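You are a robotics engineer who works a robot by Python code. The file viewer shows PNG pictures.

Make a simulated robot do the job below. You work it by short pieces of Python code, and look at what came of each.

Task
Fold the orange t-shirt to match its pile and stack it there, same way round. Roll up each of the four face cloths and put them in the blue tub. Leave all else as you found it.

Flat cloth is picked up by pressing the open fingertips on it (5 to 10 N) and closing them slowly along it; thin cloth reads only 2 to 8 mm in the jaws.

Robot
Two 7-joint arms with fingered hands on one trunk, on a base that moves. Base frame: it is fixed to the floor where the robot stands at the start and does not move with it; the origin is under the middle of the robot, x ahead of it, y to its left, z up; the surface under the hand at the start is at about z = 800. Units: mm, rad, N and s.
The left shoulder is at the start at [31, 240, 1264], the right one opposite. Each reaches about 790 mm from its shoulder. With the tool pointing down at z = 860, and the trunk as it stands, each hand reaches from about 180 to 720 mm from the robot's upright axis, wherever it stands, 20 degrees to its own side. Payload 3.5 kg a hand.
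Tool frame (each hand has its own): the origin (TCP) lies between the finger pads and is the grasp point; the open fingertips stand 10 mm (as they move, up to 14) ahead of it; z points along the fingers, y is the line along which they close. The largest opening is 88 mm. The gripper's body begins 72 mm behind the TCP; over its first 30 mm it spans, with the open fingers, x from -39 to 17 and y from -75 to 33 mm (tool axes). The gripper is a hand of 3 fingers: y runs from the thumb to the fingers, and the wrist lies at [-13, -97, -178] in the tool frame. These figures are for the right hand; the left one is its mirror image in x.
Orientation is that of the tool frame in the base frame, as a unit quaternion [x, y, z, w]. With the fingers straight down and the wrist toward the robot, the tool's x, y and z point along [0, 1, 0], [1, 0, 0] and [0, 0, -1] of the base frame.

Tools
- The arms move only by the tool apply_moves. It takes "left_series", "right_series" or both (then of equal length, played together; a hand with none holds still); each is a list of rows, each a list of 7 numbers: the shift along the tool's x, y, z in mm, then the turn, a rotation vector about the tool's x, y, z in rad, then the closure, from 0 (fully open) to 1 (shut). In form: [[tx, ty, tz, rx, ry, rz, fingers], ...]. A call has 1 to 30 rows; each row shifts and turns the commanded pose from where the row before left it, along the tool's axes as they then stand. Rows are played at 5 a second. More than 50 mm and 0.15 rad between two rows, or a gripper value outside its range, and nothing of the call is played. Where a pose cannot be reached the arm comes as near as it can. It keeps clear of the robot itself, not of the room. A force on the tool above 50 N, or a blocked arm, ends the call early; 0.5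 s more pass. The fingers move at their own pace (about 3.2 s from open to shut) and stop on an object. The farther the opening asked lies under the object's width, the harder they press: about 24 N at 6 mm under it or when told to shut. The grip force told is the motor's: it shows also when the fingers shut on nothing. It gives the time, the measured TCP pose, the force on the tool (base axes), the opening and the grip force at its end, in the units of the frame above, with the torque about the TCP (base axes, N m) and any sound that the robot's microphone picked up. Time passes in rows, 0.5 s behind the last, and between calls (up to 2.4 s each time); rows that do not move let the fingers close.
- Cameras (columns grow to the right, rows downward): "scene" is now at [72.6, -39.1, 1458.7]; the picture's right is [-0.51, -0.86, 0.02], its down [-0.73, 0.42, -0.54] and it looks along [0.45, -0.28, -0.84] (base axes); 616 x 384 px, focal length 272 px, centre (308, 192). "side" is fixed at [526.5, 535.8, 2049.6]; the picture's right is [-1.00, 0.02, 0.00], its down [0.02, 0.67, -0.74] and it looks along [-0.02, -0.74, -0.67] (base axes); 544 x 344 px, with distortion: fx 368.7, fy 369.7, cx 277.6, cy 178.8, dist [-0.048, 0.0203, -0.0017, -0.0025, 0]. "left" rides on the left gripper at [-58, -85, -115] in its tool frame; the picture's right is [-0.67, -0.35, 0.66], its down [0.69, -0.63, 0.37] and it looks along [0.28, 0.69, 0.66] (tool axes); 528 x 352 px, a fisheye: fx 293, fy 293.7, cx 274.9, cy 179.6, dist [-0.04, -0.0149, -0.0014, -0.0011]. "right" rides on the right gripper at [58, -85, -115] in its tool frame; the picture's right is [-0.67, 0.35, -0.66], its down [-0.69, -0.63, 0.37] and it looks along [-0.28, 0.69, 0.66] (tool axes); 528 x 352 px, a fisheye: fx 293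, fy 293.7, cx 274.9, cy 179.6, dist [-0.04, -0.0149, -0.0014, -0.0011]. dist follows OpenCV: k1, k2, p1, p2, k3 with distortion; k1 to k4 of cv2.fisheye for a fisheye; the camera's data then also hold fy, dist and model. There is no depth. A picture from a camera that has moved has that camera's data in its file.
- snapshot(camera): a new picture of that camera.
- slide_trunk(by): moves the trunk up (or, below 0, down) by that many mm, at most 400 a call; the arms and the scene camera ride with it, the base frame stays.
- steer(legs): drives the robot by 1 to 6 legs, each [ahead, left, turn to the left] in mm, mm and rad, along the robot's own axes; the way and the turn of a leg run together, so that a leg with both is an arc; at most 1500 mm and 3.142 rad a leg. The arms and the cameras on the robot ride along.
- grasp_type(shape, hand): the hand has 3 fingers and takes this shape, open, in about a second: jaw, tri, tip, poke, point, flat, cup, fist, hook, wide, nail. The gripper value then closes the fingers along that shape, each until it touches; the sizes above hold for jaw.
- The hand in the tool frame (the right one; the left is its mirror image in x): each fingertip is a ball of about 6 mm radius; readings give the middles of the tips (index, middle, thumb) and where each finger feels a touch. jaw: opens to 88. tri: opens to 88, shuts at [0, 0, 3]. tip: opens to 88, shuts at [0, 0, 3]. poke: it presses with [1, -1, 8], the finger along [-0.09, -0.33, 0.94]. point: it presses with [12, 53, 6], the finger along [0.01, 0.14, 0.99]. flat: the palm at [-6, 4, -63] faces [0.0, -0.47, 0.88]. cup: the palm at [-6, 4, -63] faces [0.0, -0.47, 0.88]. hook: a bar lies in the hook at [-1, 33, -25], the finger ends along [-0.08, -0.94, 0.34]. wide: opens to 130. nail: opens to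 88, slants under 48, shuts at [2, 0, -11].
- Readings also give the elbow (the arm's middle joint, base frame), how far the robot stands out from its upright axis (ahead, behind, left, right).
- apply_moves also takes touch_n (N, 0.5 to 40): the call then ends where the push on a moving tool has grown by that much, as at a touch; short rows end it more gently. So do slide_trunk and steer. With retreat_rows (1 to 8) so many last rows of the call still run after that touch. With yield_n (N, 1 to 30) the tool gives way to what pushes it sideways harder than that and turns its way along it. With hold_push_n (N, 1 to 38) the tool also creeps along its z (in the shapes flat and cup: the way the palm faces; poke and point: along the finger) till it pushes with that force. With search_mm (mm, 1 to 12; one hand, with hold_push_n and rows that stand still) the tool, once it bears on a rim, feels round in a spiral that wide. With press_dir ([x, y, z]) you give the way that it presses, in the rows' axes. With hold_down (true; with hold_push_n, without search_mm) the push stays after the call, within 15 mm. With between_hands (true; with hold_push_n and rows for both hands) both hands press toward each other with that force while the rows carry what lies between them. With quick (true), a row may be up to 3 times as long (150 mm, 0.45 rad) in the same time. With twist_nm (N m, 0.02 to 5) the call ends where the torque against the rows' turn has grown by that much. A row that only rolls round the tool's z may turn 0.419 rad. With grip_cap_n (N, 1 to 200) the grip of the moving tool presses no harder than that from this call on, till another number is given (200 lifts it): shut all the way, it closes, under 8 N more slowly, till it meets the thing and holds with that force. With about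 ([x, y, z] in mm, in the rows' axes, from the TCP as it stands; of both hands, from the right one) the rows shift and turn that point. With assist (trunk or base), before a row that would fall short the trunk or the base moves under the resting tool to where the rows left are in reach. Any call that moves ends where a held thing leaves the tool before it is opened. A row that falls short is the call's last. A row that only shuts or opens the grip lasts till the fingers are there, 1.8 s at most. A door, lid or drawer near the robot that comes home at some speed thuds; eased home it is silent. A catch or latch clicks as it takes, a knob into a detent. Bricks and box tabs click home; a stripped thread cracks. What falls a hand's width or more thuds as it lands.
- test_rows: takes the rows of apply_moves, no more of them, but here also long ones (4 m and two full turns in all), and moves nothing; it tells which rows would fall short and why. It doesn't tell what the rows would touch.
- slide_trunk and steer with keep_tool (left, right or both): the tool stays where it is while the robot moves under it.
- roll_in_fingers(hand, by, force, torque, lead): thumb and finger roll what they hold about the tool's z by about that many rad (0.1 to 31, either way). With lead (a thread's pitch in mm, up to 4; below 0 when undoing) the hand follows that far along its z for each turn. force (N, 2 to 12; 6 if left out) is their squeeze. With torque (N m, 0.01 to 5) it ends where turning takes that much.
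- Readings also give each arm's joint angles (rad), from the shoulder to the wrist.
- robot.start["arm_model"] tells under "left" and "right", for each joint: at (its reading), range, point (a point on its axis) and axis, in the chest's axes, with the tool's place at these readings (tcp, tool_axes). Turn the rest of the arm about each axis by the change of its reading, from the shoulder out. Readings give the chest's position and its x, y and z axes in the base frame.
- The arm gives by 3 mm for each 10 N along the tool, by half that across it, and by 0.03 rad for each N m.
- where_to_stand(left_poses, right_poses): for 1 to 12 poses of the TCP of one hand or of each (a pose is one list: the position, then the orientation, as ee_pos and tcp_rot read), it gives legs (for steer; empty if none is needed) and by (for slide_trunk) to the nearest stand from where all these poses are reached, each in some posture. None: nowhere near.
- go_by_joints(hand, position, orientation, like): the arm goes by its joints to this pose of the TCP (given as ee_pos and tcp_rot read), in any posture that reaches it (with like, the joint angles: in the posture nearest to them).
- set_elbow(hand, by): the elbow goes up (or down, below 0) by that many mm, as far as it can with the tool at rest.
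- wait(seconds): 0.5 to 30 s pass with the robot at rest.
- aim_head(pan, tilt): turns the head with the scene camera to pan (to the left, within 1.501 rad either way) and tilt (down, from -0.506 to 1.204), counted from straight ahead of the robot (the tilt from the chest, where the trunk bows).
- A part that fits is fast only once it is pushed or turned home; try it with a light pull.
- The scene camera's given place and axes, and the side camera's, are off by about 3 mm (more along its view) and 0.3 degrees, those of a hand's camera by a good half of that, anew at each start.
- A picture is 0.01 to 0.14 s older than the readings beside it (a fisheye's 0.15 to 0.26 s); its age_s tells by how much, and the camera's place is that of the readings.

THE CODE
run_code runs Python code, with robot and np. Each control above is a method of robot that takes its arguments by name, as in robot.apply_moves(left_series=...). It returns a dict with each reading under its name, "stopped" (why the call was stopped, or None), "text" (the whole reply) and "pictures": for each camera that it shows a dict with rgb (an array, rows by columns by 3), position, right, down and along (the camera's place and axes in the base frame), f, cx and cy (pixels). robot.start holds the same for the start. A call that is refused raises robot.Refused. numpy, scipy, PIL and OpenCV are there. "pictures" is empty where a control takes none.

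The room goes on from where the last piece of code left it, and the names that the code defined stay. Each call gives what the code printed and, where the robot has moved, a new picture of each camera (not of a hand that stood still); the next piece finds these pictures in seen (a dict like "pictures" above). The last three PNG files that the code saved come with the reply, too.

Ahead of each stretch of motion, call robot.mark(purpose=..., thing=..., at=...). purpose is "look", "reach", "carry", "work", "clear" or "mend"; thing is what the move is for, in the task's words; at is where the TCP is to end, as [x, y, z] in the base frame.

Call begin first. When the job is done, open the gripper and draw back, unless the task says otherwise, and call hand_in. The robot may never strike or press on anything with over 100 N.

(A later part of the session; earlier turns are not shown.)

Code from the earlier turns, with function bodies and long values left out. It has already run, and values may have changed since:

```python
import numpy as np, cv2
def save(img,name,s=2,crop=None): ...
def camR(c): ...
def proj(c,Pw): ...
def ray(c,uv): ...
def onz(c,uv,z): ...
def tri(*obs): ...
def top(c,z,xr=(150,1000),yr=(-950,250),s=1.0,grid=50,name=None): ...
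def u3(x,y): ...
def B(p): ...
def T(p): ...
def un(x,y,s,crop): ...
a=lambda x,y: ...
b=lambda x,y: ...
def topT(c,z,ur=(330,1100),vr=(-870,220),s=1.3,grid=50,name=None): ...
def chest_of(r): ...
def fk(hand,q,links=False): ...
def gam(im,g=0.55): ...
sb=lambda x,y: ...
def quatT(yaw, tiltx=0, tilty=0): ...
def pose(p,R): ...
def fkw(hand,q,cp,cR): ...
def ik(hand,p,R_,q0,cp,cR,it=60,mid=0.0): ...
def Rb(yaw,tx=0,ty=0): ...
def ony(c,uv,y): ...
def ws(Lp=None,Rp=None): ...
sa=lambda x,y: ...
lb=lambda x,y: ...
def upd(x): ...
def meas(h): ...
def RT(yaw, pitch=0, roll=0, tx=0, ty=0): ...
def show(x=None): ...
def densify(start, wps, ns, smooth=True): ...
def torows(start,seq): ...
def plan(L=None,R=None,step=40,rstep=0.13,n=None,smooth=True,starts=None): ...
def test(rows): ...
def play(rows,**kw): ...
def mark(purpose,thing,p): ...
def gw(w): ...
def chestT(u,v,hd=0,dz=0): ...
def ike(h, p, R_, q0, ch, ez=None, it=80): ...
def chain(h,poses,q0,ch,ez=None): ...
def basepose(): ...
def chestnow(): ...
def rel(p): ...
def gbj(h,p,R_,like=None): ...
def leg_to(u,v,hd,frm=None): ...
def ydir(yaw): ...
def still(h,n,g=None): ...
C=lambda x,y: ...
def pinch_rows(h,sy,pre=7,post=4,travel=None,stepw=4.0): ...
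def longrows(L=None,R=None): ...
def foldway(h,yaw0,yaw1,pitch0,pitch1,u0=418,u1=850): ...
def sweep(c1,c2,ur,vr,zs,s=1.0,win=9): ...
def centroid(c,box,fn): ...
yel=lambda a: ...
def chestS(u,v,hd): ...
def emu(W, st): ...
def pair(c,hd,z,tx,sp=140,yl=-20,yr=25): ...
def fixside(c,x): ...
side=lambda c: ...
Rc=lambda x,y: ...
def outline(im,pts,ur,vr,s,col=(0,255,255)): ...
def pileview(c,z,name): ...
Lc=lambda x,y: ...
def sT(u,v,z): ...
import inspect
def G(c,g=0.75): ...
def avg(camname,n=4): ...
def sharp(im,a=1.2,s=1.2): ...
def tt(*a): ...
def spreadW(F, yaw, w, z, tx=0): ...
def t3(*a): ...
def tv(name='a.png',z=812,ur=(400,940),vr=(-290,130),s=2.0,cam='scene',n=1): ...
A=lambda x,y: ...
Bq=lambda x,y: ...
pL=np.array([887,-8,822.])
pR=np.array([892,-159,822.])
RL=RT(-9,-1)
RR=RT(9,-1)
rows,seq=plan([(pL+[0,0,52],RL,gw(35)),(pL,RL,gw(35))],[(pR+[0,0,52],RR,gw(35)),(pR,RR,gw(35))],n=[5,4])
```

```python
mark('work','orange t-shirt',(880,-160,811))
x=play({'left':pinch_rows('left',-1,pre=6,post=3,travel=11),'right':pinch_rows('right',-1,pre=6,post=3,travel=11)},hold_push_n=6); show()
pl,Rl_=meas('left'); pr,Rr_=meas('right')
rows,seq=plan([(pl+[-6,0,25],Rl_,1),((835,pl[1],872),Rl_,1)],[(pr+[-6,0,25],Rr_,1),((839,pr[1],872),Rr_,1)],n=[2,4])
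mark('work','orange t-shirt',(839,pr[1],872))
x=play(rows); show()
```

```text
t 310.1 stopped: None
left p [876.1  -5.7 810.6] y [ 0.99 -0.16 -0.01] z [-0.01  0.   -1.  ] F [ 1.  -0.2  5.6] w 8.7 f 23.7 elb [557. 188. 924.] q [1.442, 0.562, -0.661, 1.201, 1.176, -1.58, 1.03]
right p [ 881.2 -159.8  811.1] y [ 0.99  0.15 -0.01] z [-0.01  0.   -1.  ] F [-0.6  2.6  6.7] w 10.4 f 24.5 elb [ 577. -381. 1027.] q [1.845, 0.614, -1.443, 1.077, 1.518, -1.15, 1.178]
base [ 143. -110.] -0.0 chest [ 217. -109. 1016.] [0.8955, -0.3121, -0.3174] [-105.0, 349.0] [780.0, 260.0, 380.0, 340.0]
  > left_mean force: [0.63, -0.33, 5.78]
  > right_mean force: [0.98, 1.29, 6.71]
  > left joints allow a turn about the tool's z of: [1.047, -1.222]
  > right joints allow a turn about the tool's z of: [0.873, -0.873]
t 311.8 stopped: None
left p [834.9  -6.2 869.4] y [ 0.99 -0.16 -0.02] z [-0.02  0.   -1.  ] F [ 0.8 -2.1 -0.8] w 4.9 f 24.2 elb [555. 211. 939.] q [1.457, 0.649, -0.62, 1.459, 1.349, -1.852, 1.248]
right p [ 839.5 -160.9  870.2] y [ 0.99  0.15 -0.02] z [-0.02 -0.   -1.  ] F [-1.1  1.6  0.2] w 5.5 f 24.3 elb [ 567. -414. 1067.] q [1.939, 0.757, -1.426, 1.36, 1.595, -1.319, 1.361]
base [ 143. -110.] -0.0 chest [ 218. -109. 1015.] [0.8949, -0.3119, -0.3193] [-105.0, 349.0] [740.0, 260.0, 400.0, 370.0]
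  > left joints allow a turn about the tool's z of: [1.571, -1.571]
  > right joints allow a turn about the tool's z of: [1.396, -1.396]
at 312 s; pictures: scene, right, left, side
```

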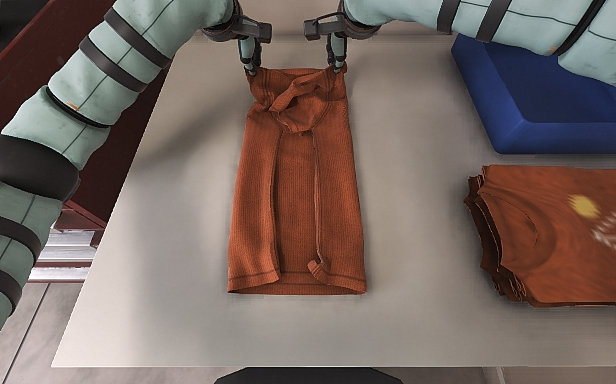

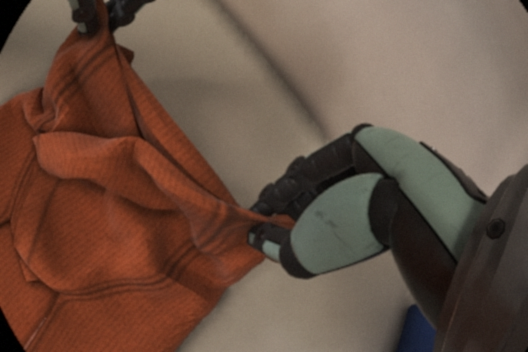

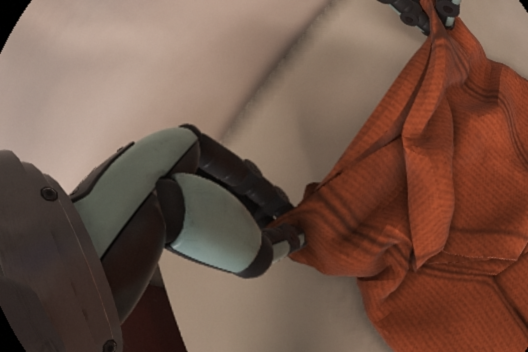

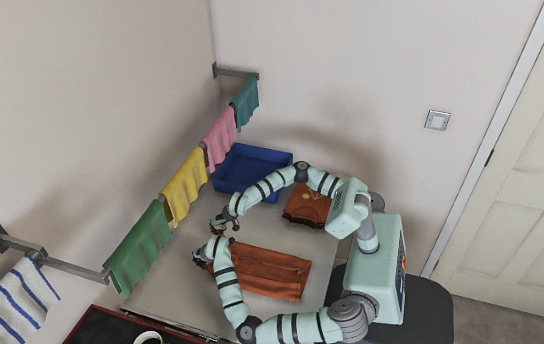

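```python
for bu in (-20,-60,-100):
    for pt in (0,20,30):
        L=[((600,-6,920),RT(-9,0),1),((520,-6,900),RT(-12,pt*.7),1),((465,-6,832),RT(-12,pt),1),((440,-6,826),RT(-12,pt),1)]
        R=[((600,-161,920),RT(9,0),1),((520,-161,900),RT(12,pt*.7),1),((465,-161,832),RT(12,pt),1),((440,-161,826),RT(12,pt),1)]
        print(bu,pt,end=' '); test(longrows(emu(L,(bu,-110,0)),emu(R,(bu,-110,0))))
sc=tv('a.png')
```

```text
-20 0 4 rows; ['every row is in reach']
-20 20 4 rows; ['left hand would fall short: row 4 (row 4: joint 4 at its end (1 is at the shoulder); short by 23.0 mm and 0.0 rad; the last pose is in reach with the trunk moved by 50.0 mm; with assist the robot looks for a place from which the rows are in reach)']
-20 30 4 rows; ['left hand would fall short: row 3, 4 (row 3: joint 4 at its end (1 is at the shoulder); short by 19.0 mm and 0.035 rad; the last pose is in reach with the trunk moved by 50.0 mm; with assist the robot looks for a place from which the rows are in reach)']
-60 0 4 rows; ['every row is in reach']
-60 20 4 rows; ['every row is in reach']
-60 30 4 rows; ['every row is in reach']
-100 0 4 rows; ['every row is in reach']
-100 20 4 rows; ['every row is in reach']
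-100 30 4 rows; ['every row is in reach']
at 312 s; pictures: scene, side, a.png
```

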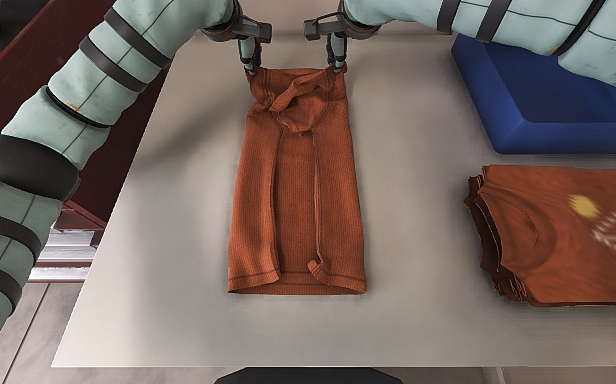

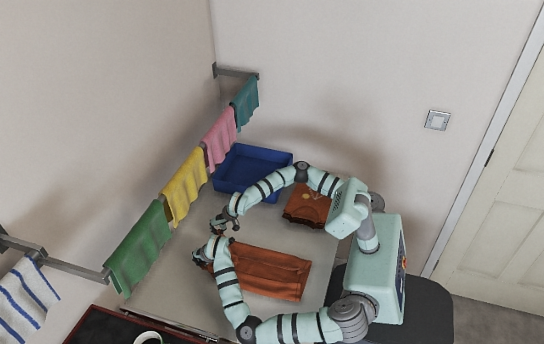

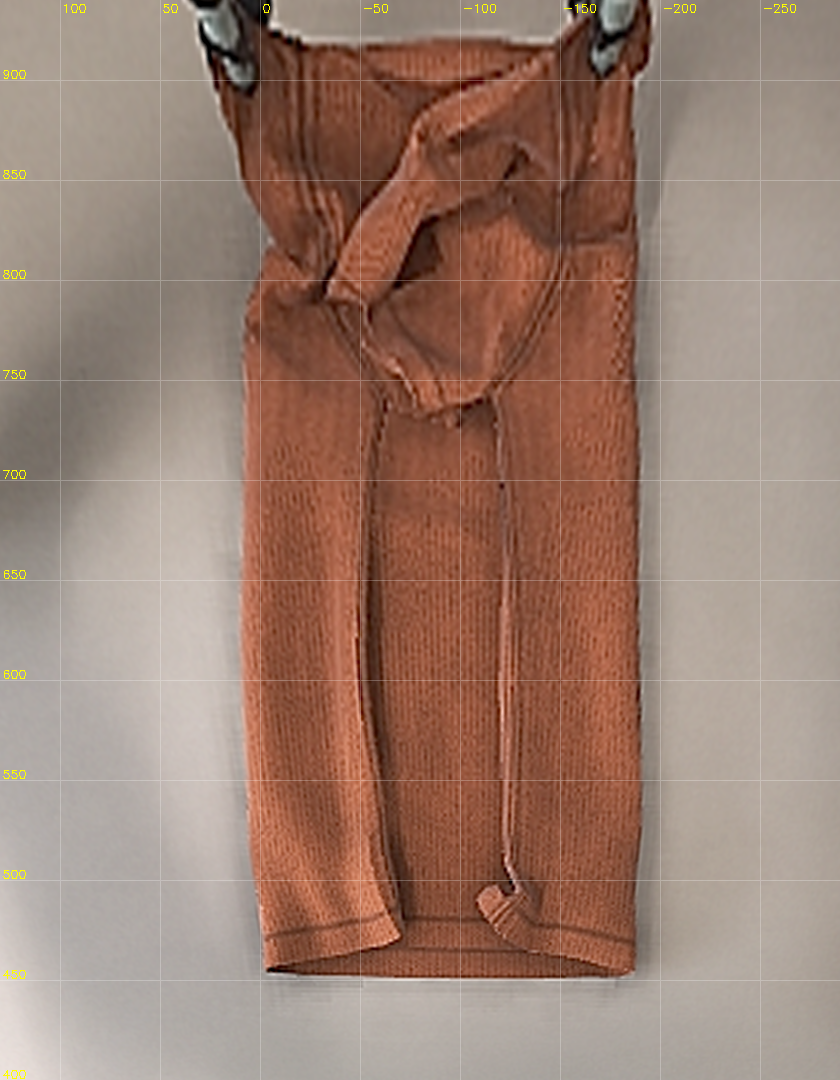

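```python
L=[((795,-9,918),RT(-10,2),1),((742,-12,938),RT(-11,6),1)]; R=[((797,-164,918),RT(10,2),1),((742,-167,938),RT(11,6),1)]
rows,seq=plan(L,R,n=[4,4])
mark('work','orange t-shirt',(478,-168,835))
if test(rows):
    x=play(rows)
    x=upd(robot.steer(legs=[[-195,0,0]])); show()
    sc=tv('a.png')
```

```text
8 rows; ['every row is in reach']
t 316.8 stopped: None
left p [547.  -11.6 938.3] y [ 0.98 -0.19  0.1 ] z [ 0.1  -0.   -0.99] F [-0.7 -1.2 -0.1] w 4.9 f 24.1 elb [349. 256. 969.] q [1.489, 0.831, -0.625, 1.944, 1.59, -2.115, 1.648]
right p [ 546.6 -166.7  936.5] y [0.98 0.19 0.1 ] z [ 0.1   0.   -0.99] F [-1.5  1.7  0.2] w 5.5 f 24.3 elb [ 337. -469. 1122.] q [2.094, 1.005, -1.44, 1.909, 1.583, -1.466, 1.717]
base [ -48. -110.] -0.4 chest [  23. -109. 1014.] [0.8944, -0.3118, -0.3206] [-105.0, 350.0] [640.0, 260.0, 440.0, 420.0]
at 317 s; pictures: scene, right, left, side, a.png
```

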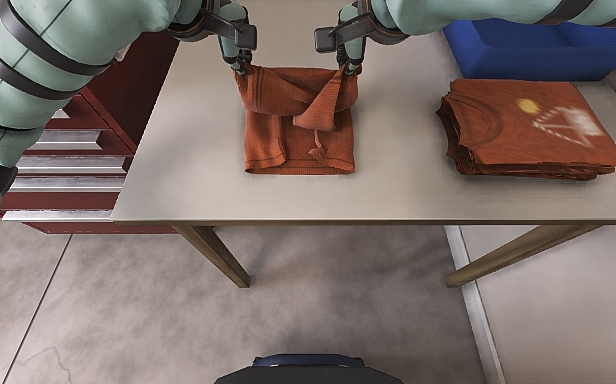

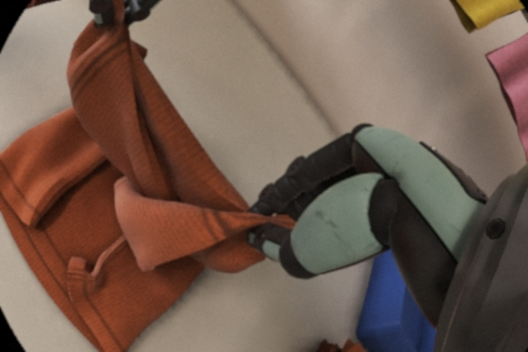

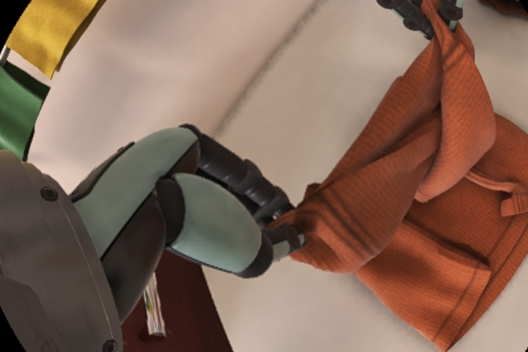

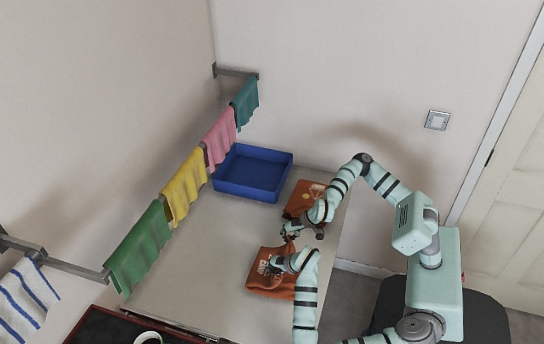

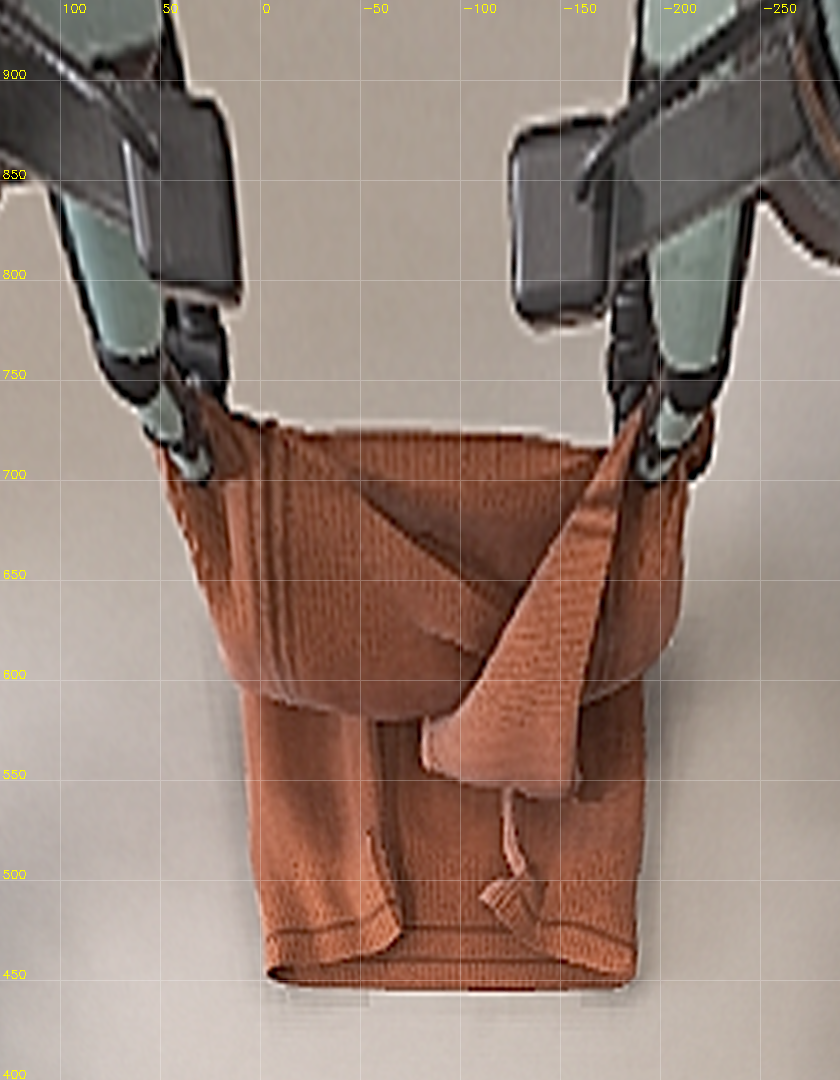

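```python
sd=avg('side',3)
save(gam(sharp(sd['rgb']),0.7),'a.png',10,(230,215,330,310))
d=side(sd); d['rgb']=gam(sharp(sd['rgb'],.6),0.7); topT(d,812,(420,760),(-260,80),3,name='b.png')
```

```text
at 317 s; pictures: a.png, b.png
```

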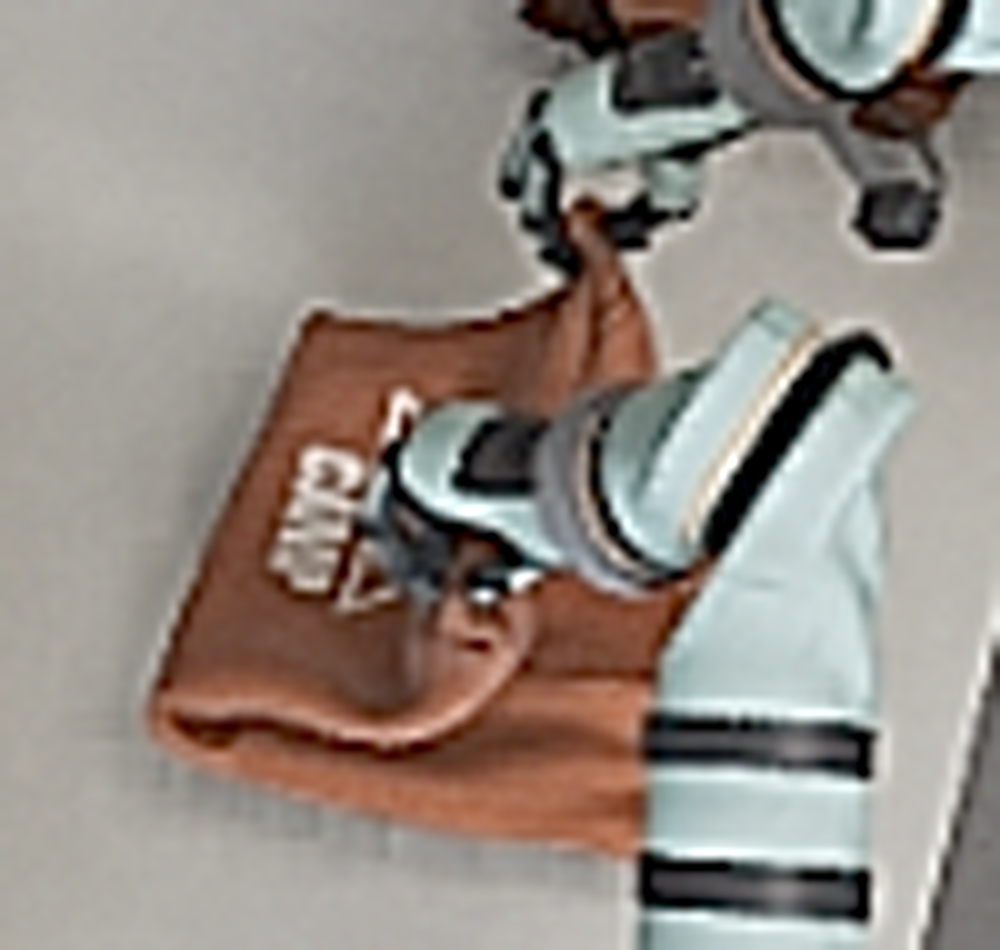

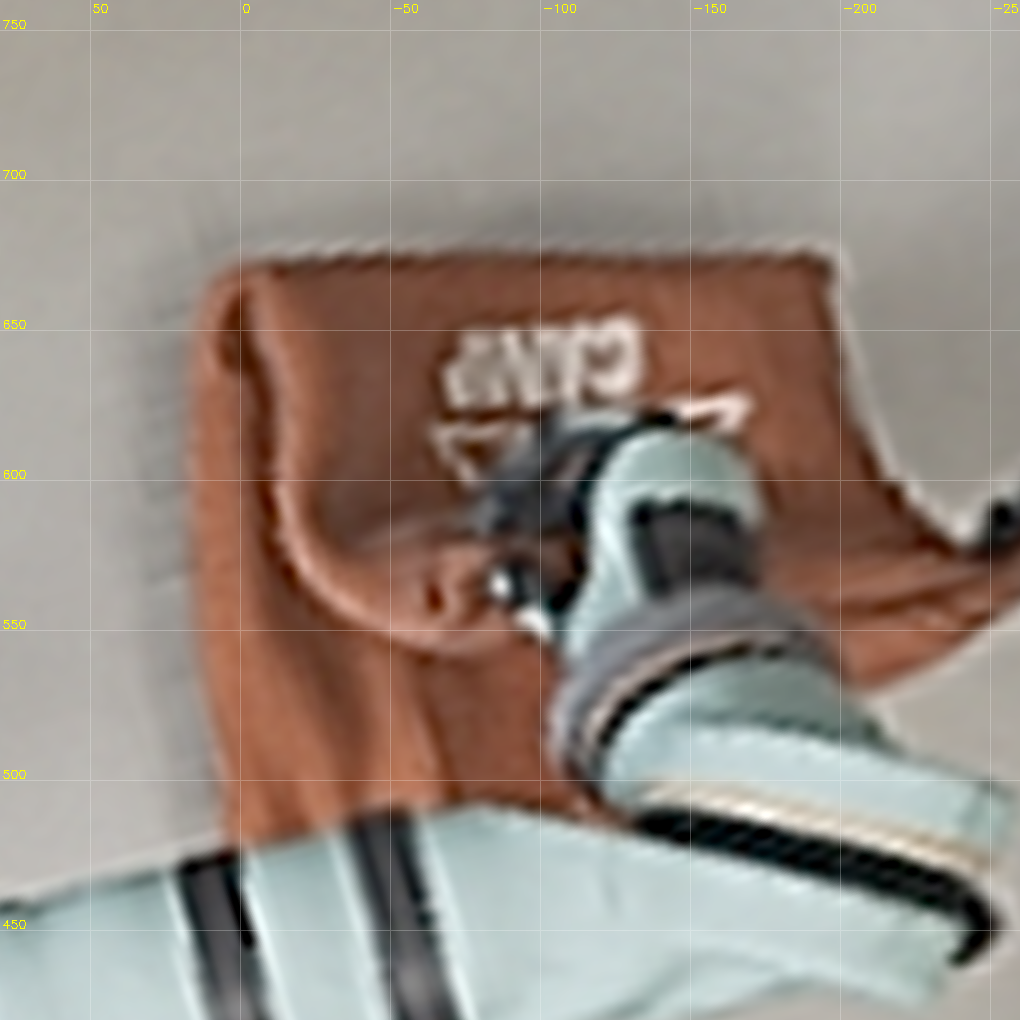

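```python
L=[((508,-12,892),RT(-12,17),1),((478,-12,842),RT(-12,27),1)]; R=[((508,-168,892),RT(12,17),1),((478,-168,842),RT(12,27),1)]
rows,seq=plan(L,R,n=[4,5])
if test(rows):
    x=play(rows); show()
    sd=avg('side',2); d=side(sd); d['rgb']=gam(sharp(sd['rgb'],.6),0.7); topT(d,820,(400,720),(-260,80),3,name='b.png')
    sc=tv('a.png',z=820,ur=(400,720),vr=(-260,80),s=3)
```

```text
9 rows; ['every row is in reach']
t 319.2 stopped: None
left p [477.1 -12.3 842.3] y [ 0.87 -0.21  0.45] z [ 0.46  0.   -0.89] F [1.  0.2 0.9] w 4.9 f 23.9 elb [290. 292. 873.] q [1.084, 0.85, -0.822, 2.417, 0.801, -1.991, 1.759]
right p [ 477.6 -168.1  842. ] y [0.87 0.21 0.45] z [ 0.46  0.   -0.89] F [-2.7 -0.6  1.4] w 5.2 f 24.3 elb [ 353. -470. 1053.] q [1.861, 0.935, -1.628, 2.363, 0.929, -1.864, 2.393]
base [ -48. -110.] -0.4 chest [  22. -109. 1016.] [0.8953, -0.3121, -0.3178] [-105.0, 350.0] [560.0, 260.0, 470.0, 430.0]
  > left joints allow a turn about the tool's z of: [5.585, -1.396]
  > right joints allow a turn about the tool's z of: [0.349, -1.571]
at 319 s; pictures: scene, right, left, side, b.png, a.png
```

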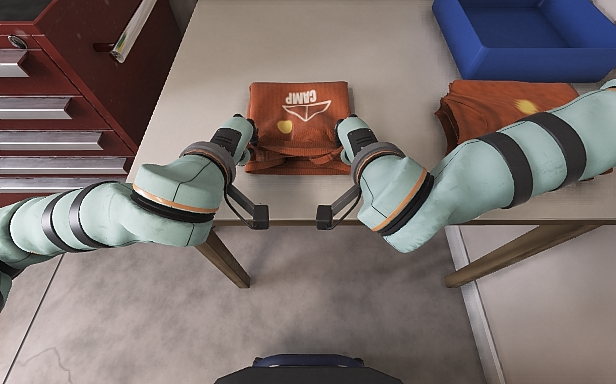

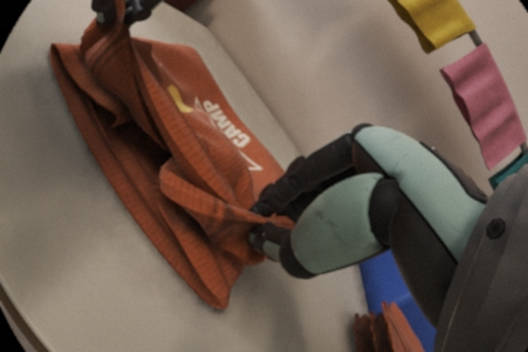

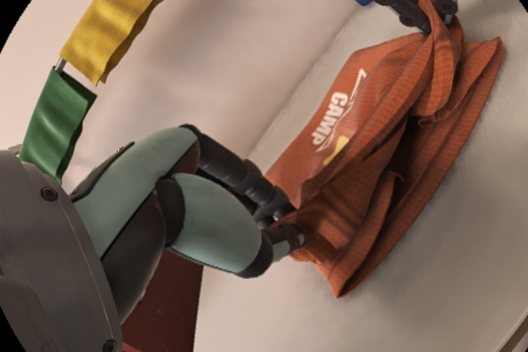

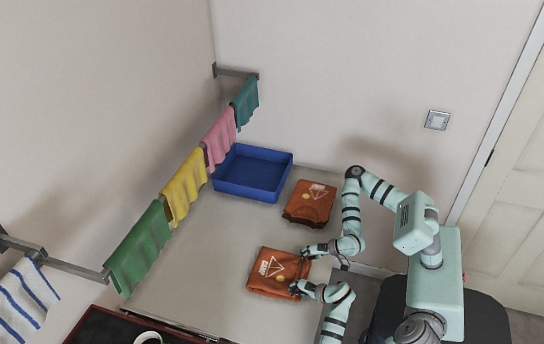

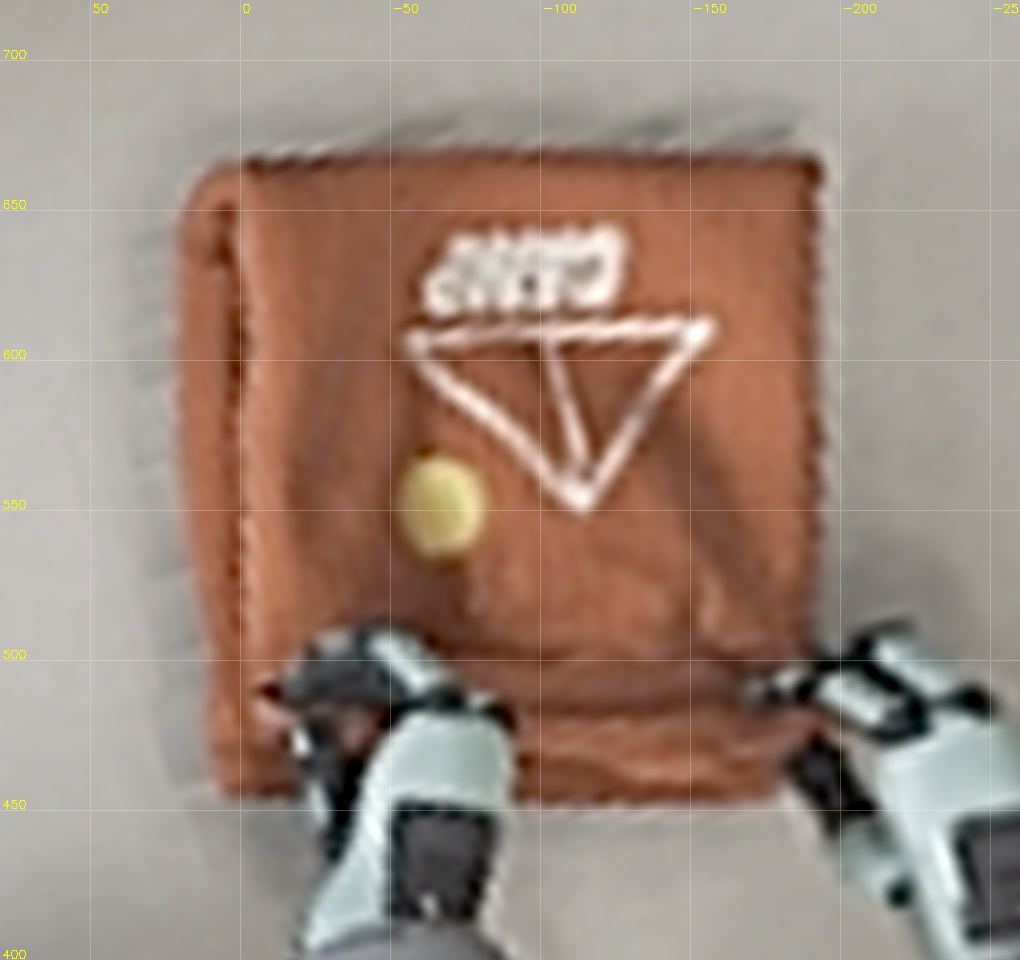

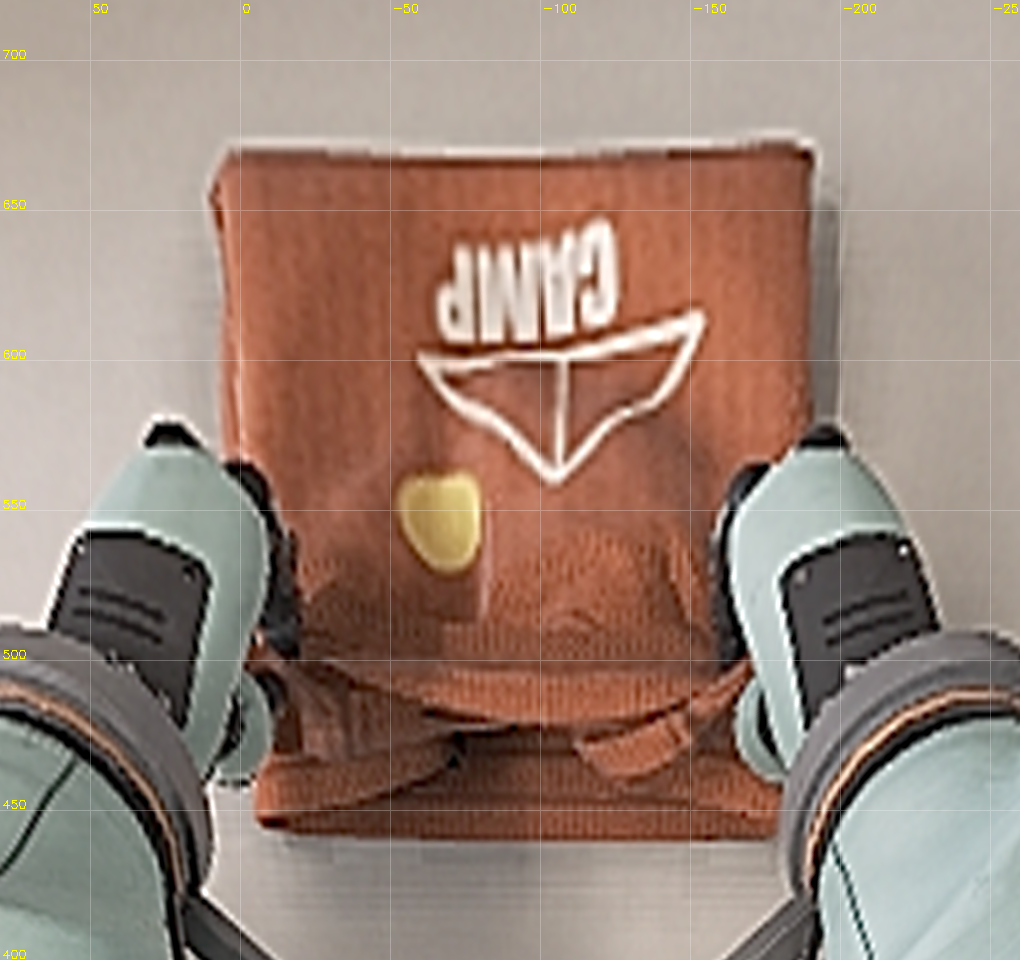

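```python
rc=avg('right',2); lc=avg('left',2); sc=avg('scene',3)
save(gam(sharp(rc['rgb']),0.65),'a.png',3.6,(30,0,330,330))
save(gam(sharp(lc['rgb']),0.65),'b.png',3.6,(230,0,528,330))
save(gam(sharp(sc['rgb']),0.7),'c.png',8,(230,70,370,185))
```

```text
at 319 s; pictures: a.png, b.png, c.png
```

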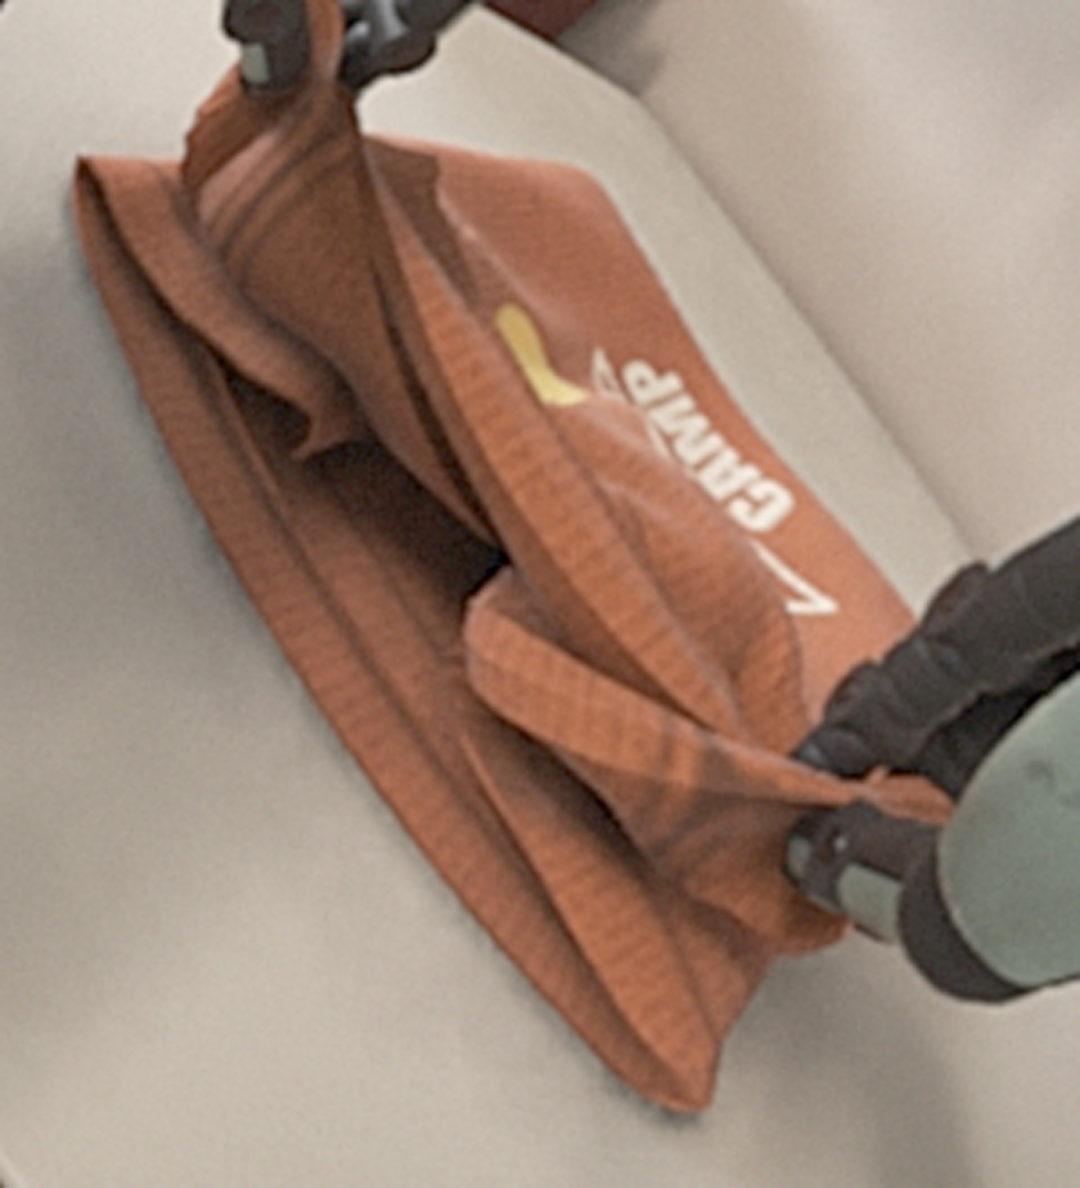

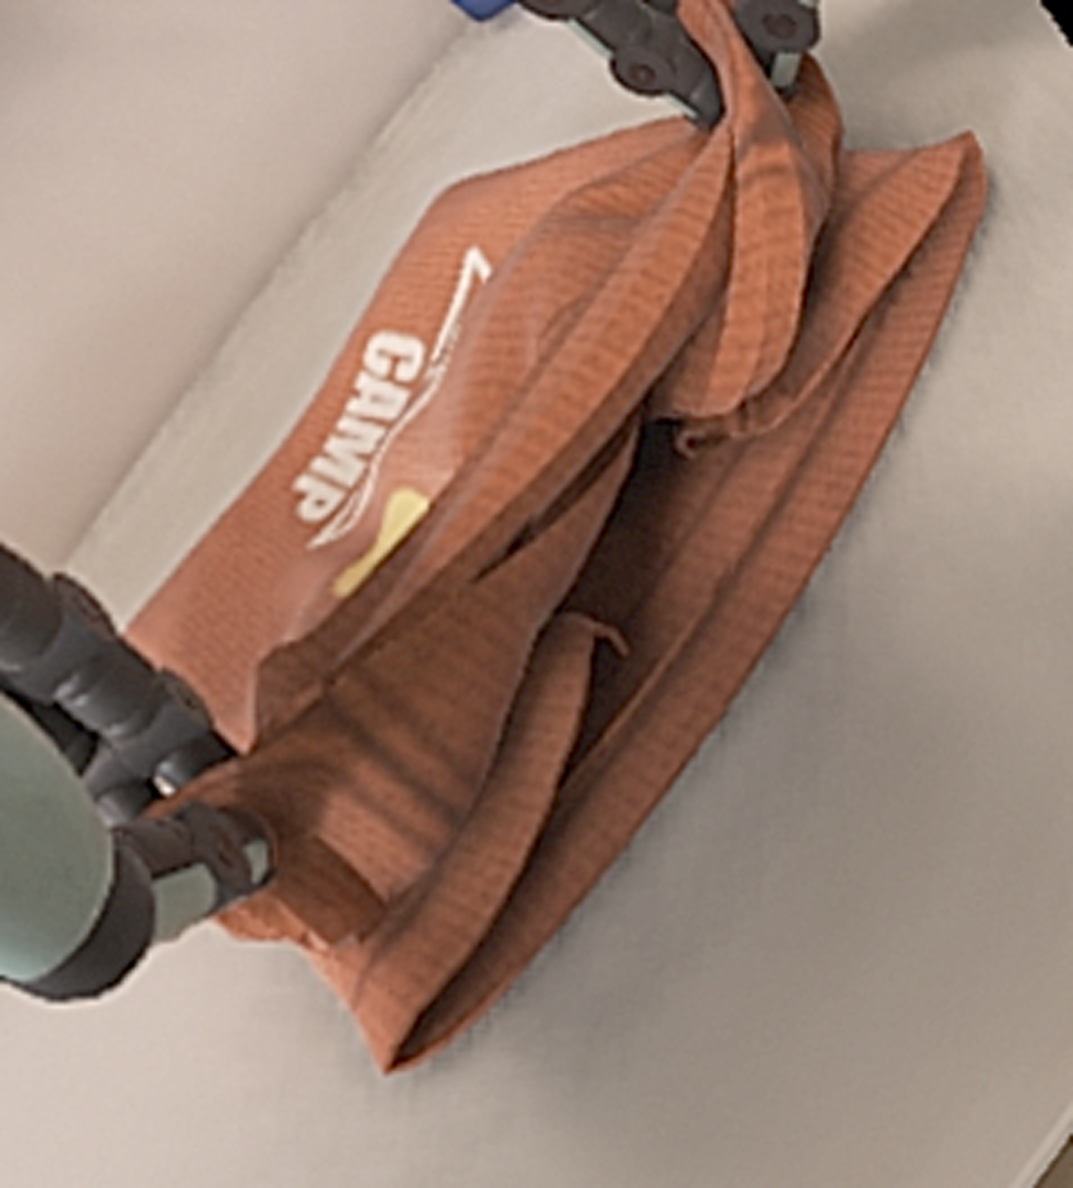

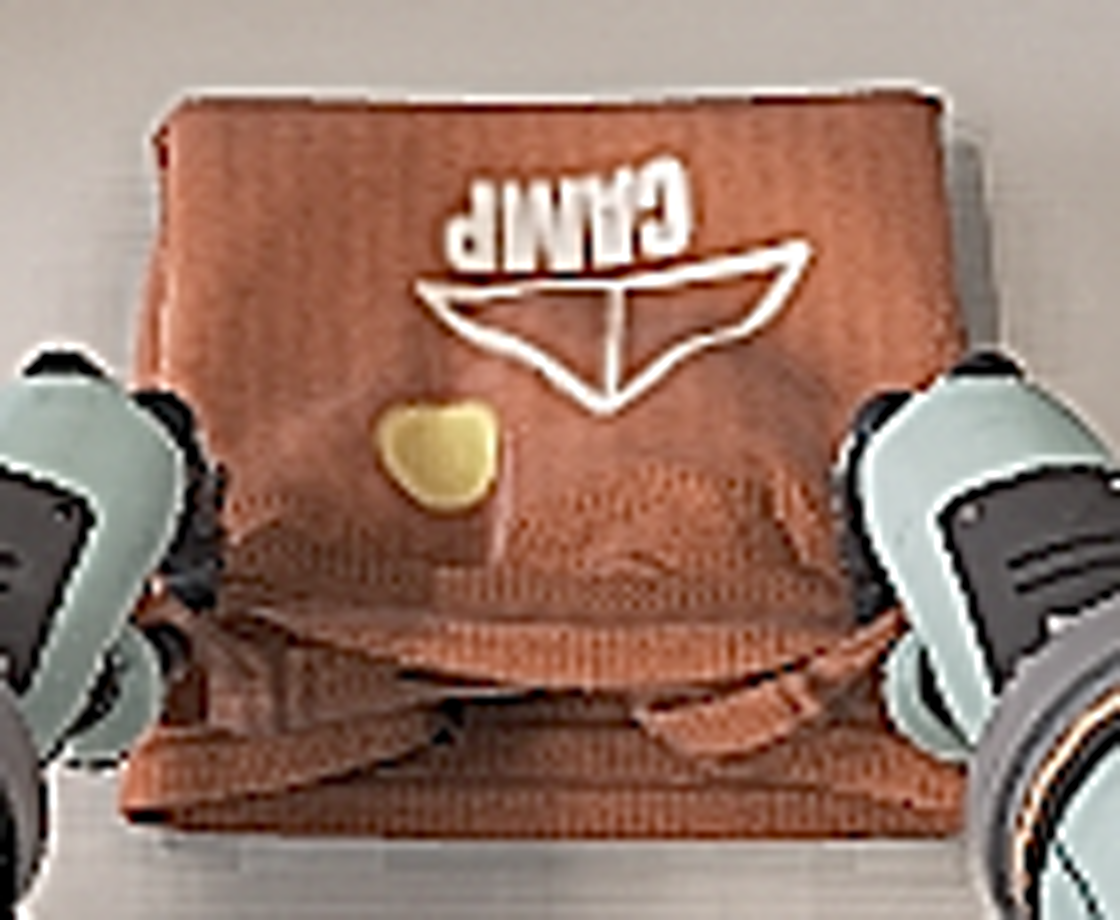

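```python
pl,Rl_=meas('left'); pr,Rr_=meas('right')
L=[(pl+[-6,0,-2],RT(-12,22),gw(26)),(pl+[-30,0,-8],RT(-12,14),gw(28)),(pl+[-52,0,-8],RT(-12,8),gw(28)),(pl+[-50,0,45],RT(-16,4),gw(22))]
R=[(pr+[-6,0,-2],RT(12,22),gw(26)),(pr+[-30,0,-8],RT(12,14),gw(28)),(pr+[-52,0,-8],RT(12,8),gw(28)),(pr+[-50,0,45],RT(16,4),gw(22))]
rows,seq=plan(L,R,n=[4,3,3,3])
if test(rows):
    mark('clear','orange t-shirt',R[-1][0])
    x=play(rows); show()
    rc=avg('right',2); lc=avg('left',2); sc=avg('scene',2)
    save(gam(sharp(rc['rgb']),0.65),'a.png',3.6,(30,0,330,330))
    save(gam(sharp(lc['rgb']),0.65),'b.png',3.6,(230,0,528,330))
    sd=avg('side',2); d=side(sd); d['rgb']=gam(sharp(sd['rgb'],.6),0.7); topT(d,820,(400,720),(-260,80),3,name='c.png')
```

```text
13 rows; ['every row is in reach']
t 322.3 stopped: None
left p [426.9 -11.3 887.5] y [ 0.96 -0.27  0.07] z [ 0.07 -0.   -1.  ] F [-1.7 -0.7 -2.9] w 22.0 f 0.0 elb [326. 287. 940.] q [1.333, 0.906, -0.644, 2.407, 1.735, -2.288, 1.993]
right p [ 427.9 -167.8  887.3] y [0.96 0.27 0.06] z [ 0.07  0.   -1.  ] F [-1.9  1.7 -0.9] w 22.6 f 0.1 elb [ 328. -490. 1116.] q [2.068, 1.073, -1.47, 2.358, 1.527, -1.574, 2.051]
base [ -48. -110.] -0.4 chest [  23. -109. 1014.] [0.8945, -0.3118, -0.3203] [-105.0, 350.0] [520.0, 260.0, 470.0, 440.0]
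  > left joints allow a turn about the tool's z of: [2.269, -0.698]
  > right joints allow a turn about the tool's z of: [1.571, -2.269]
at 322 s; pictures: scene, right, left, side, a.png, b.png, c.png
```

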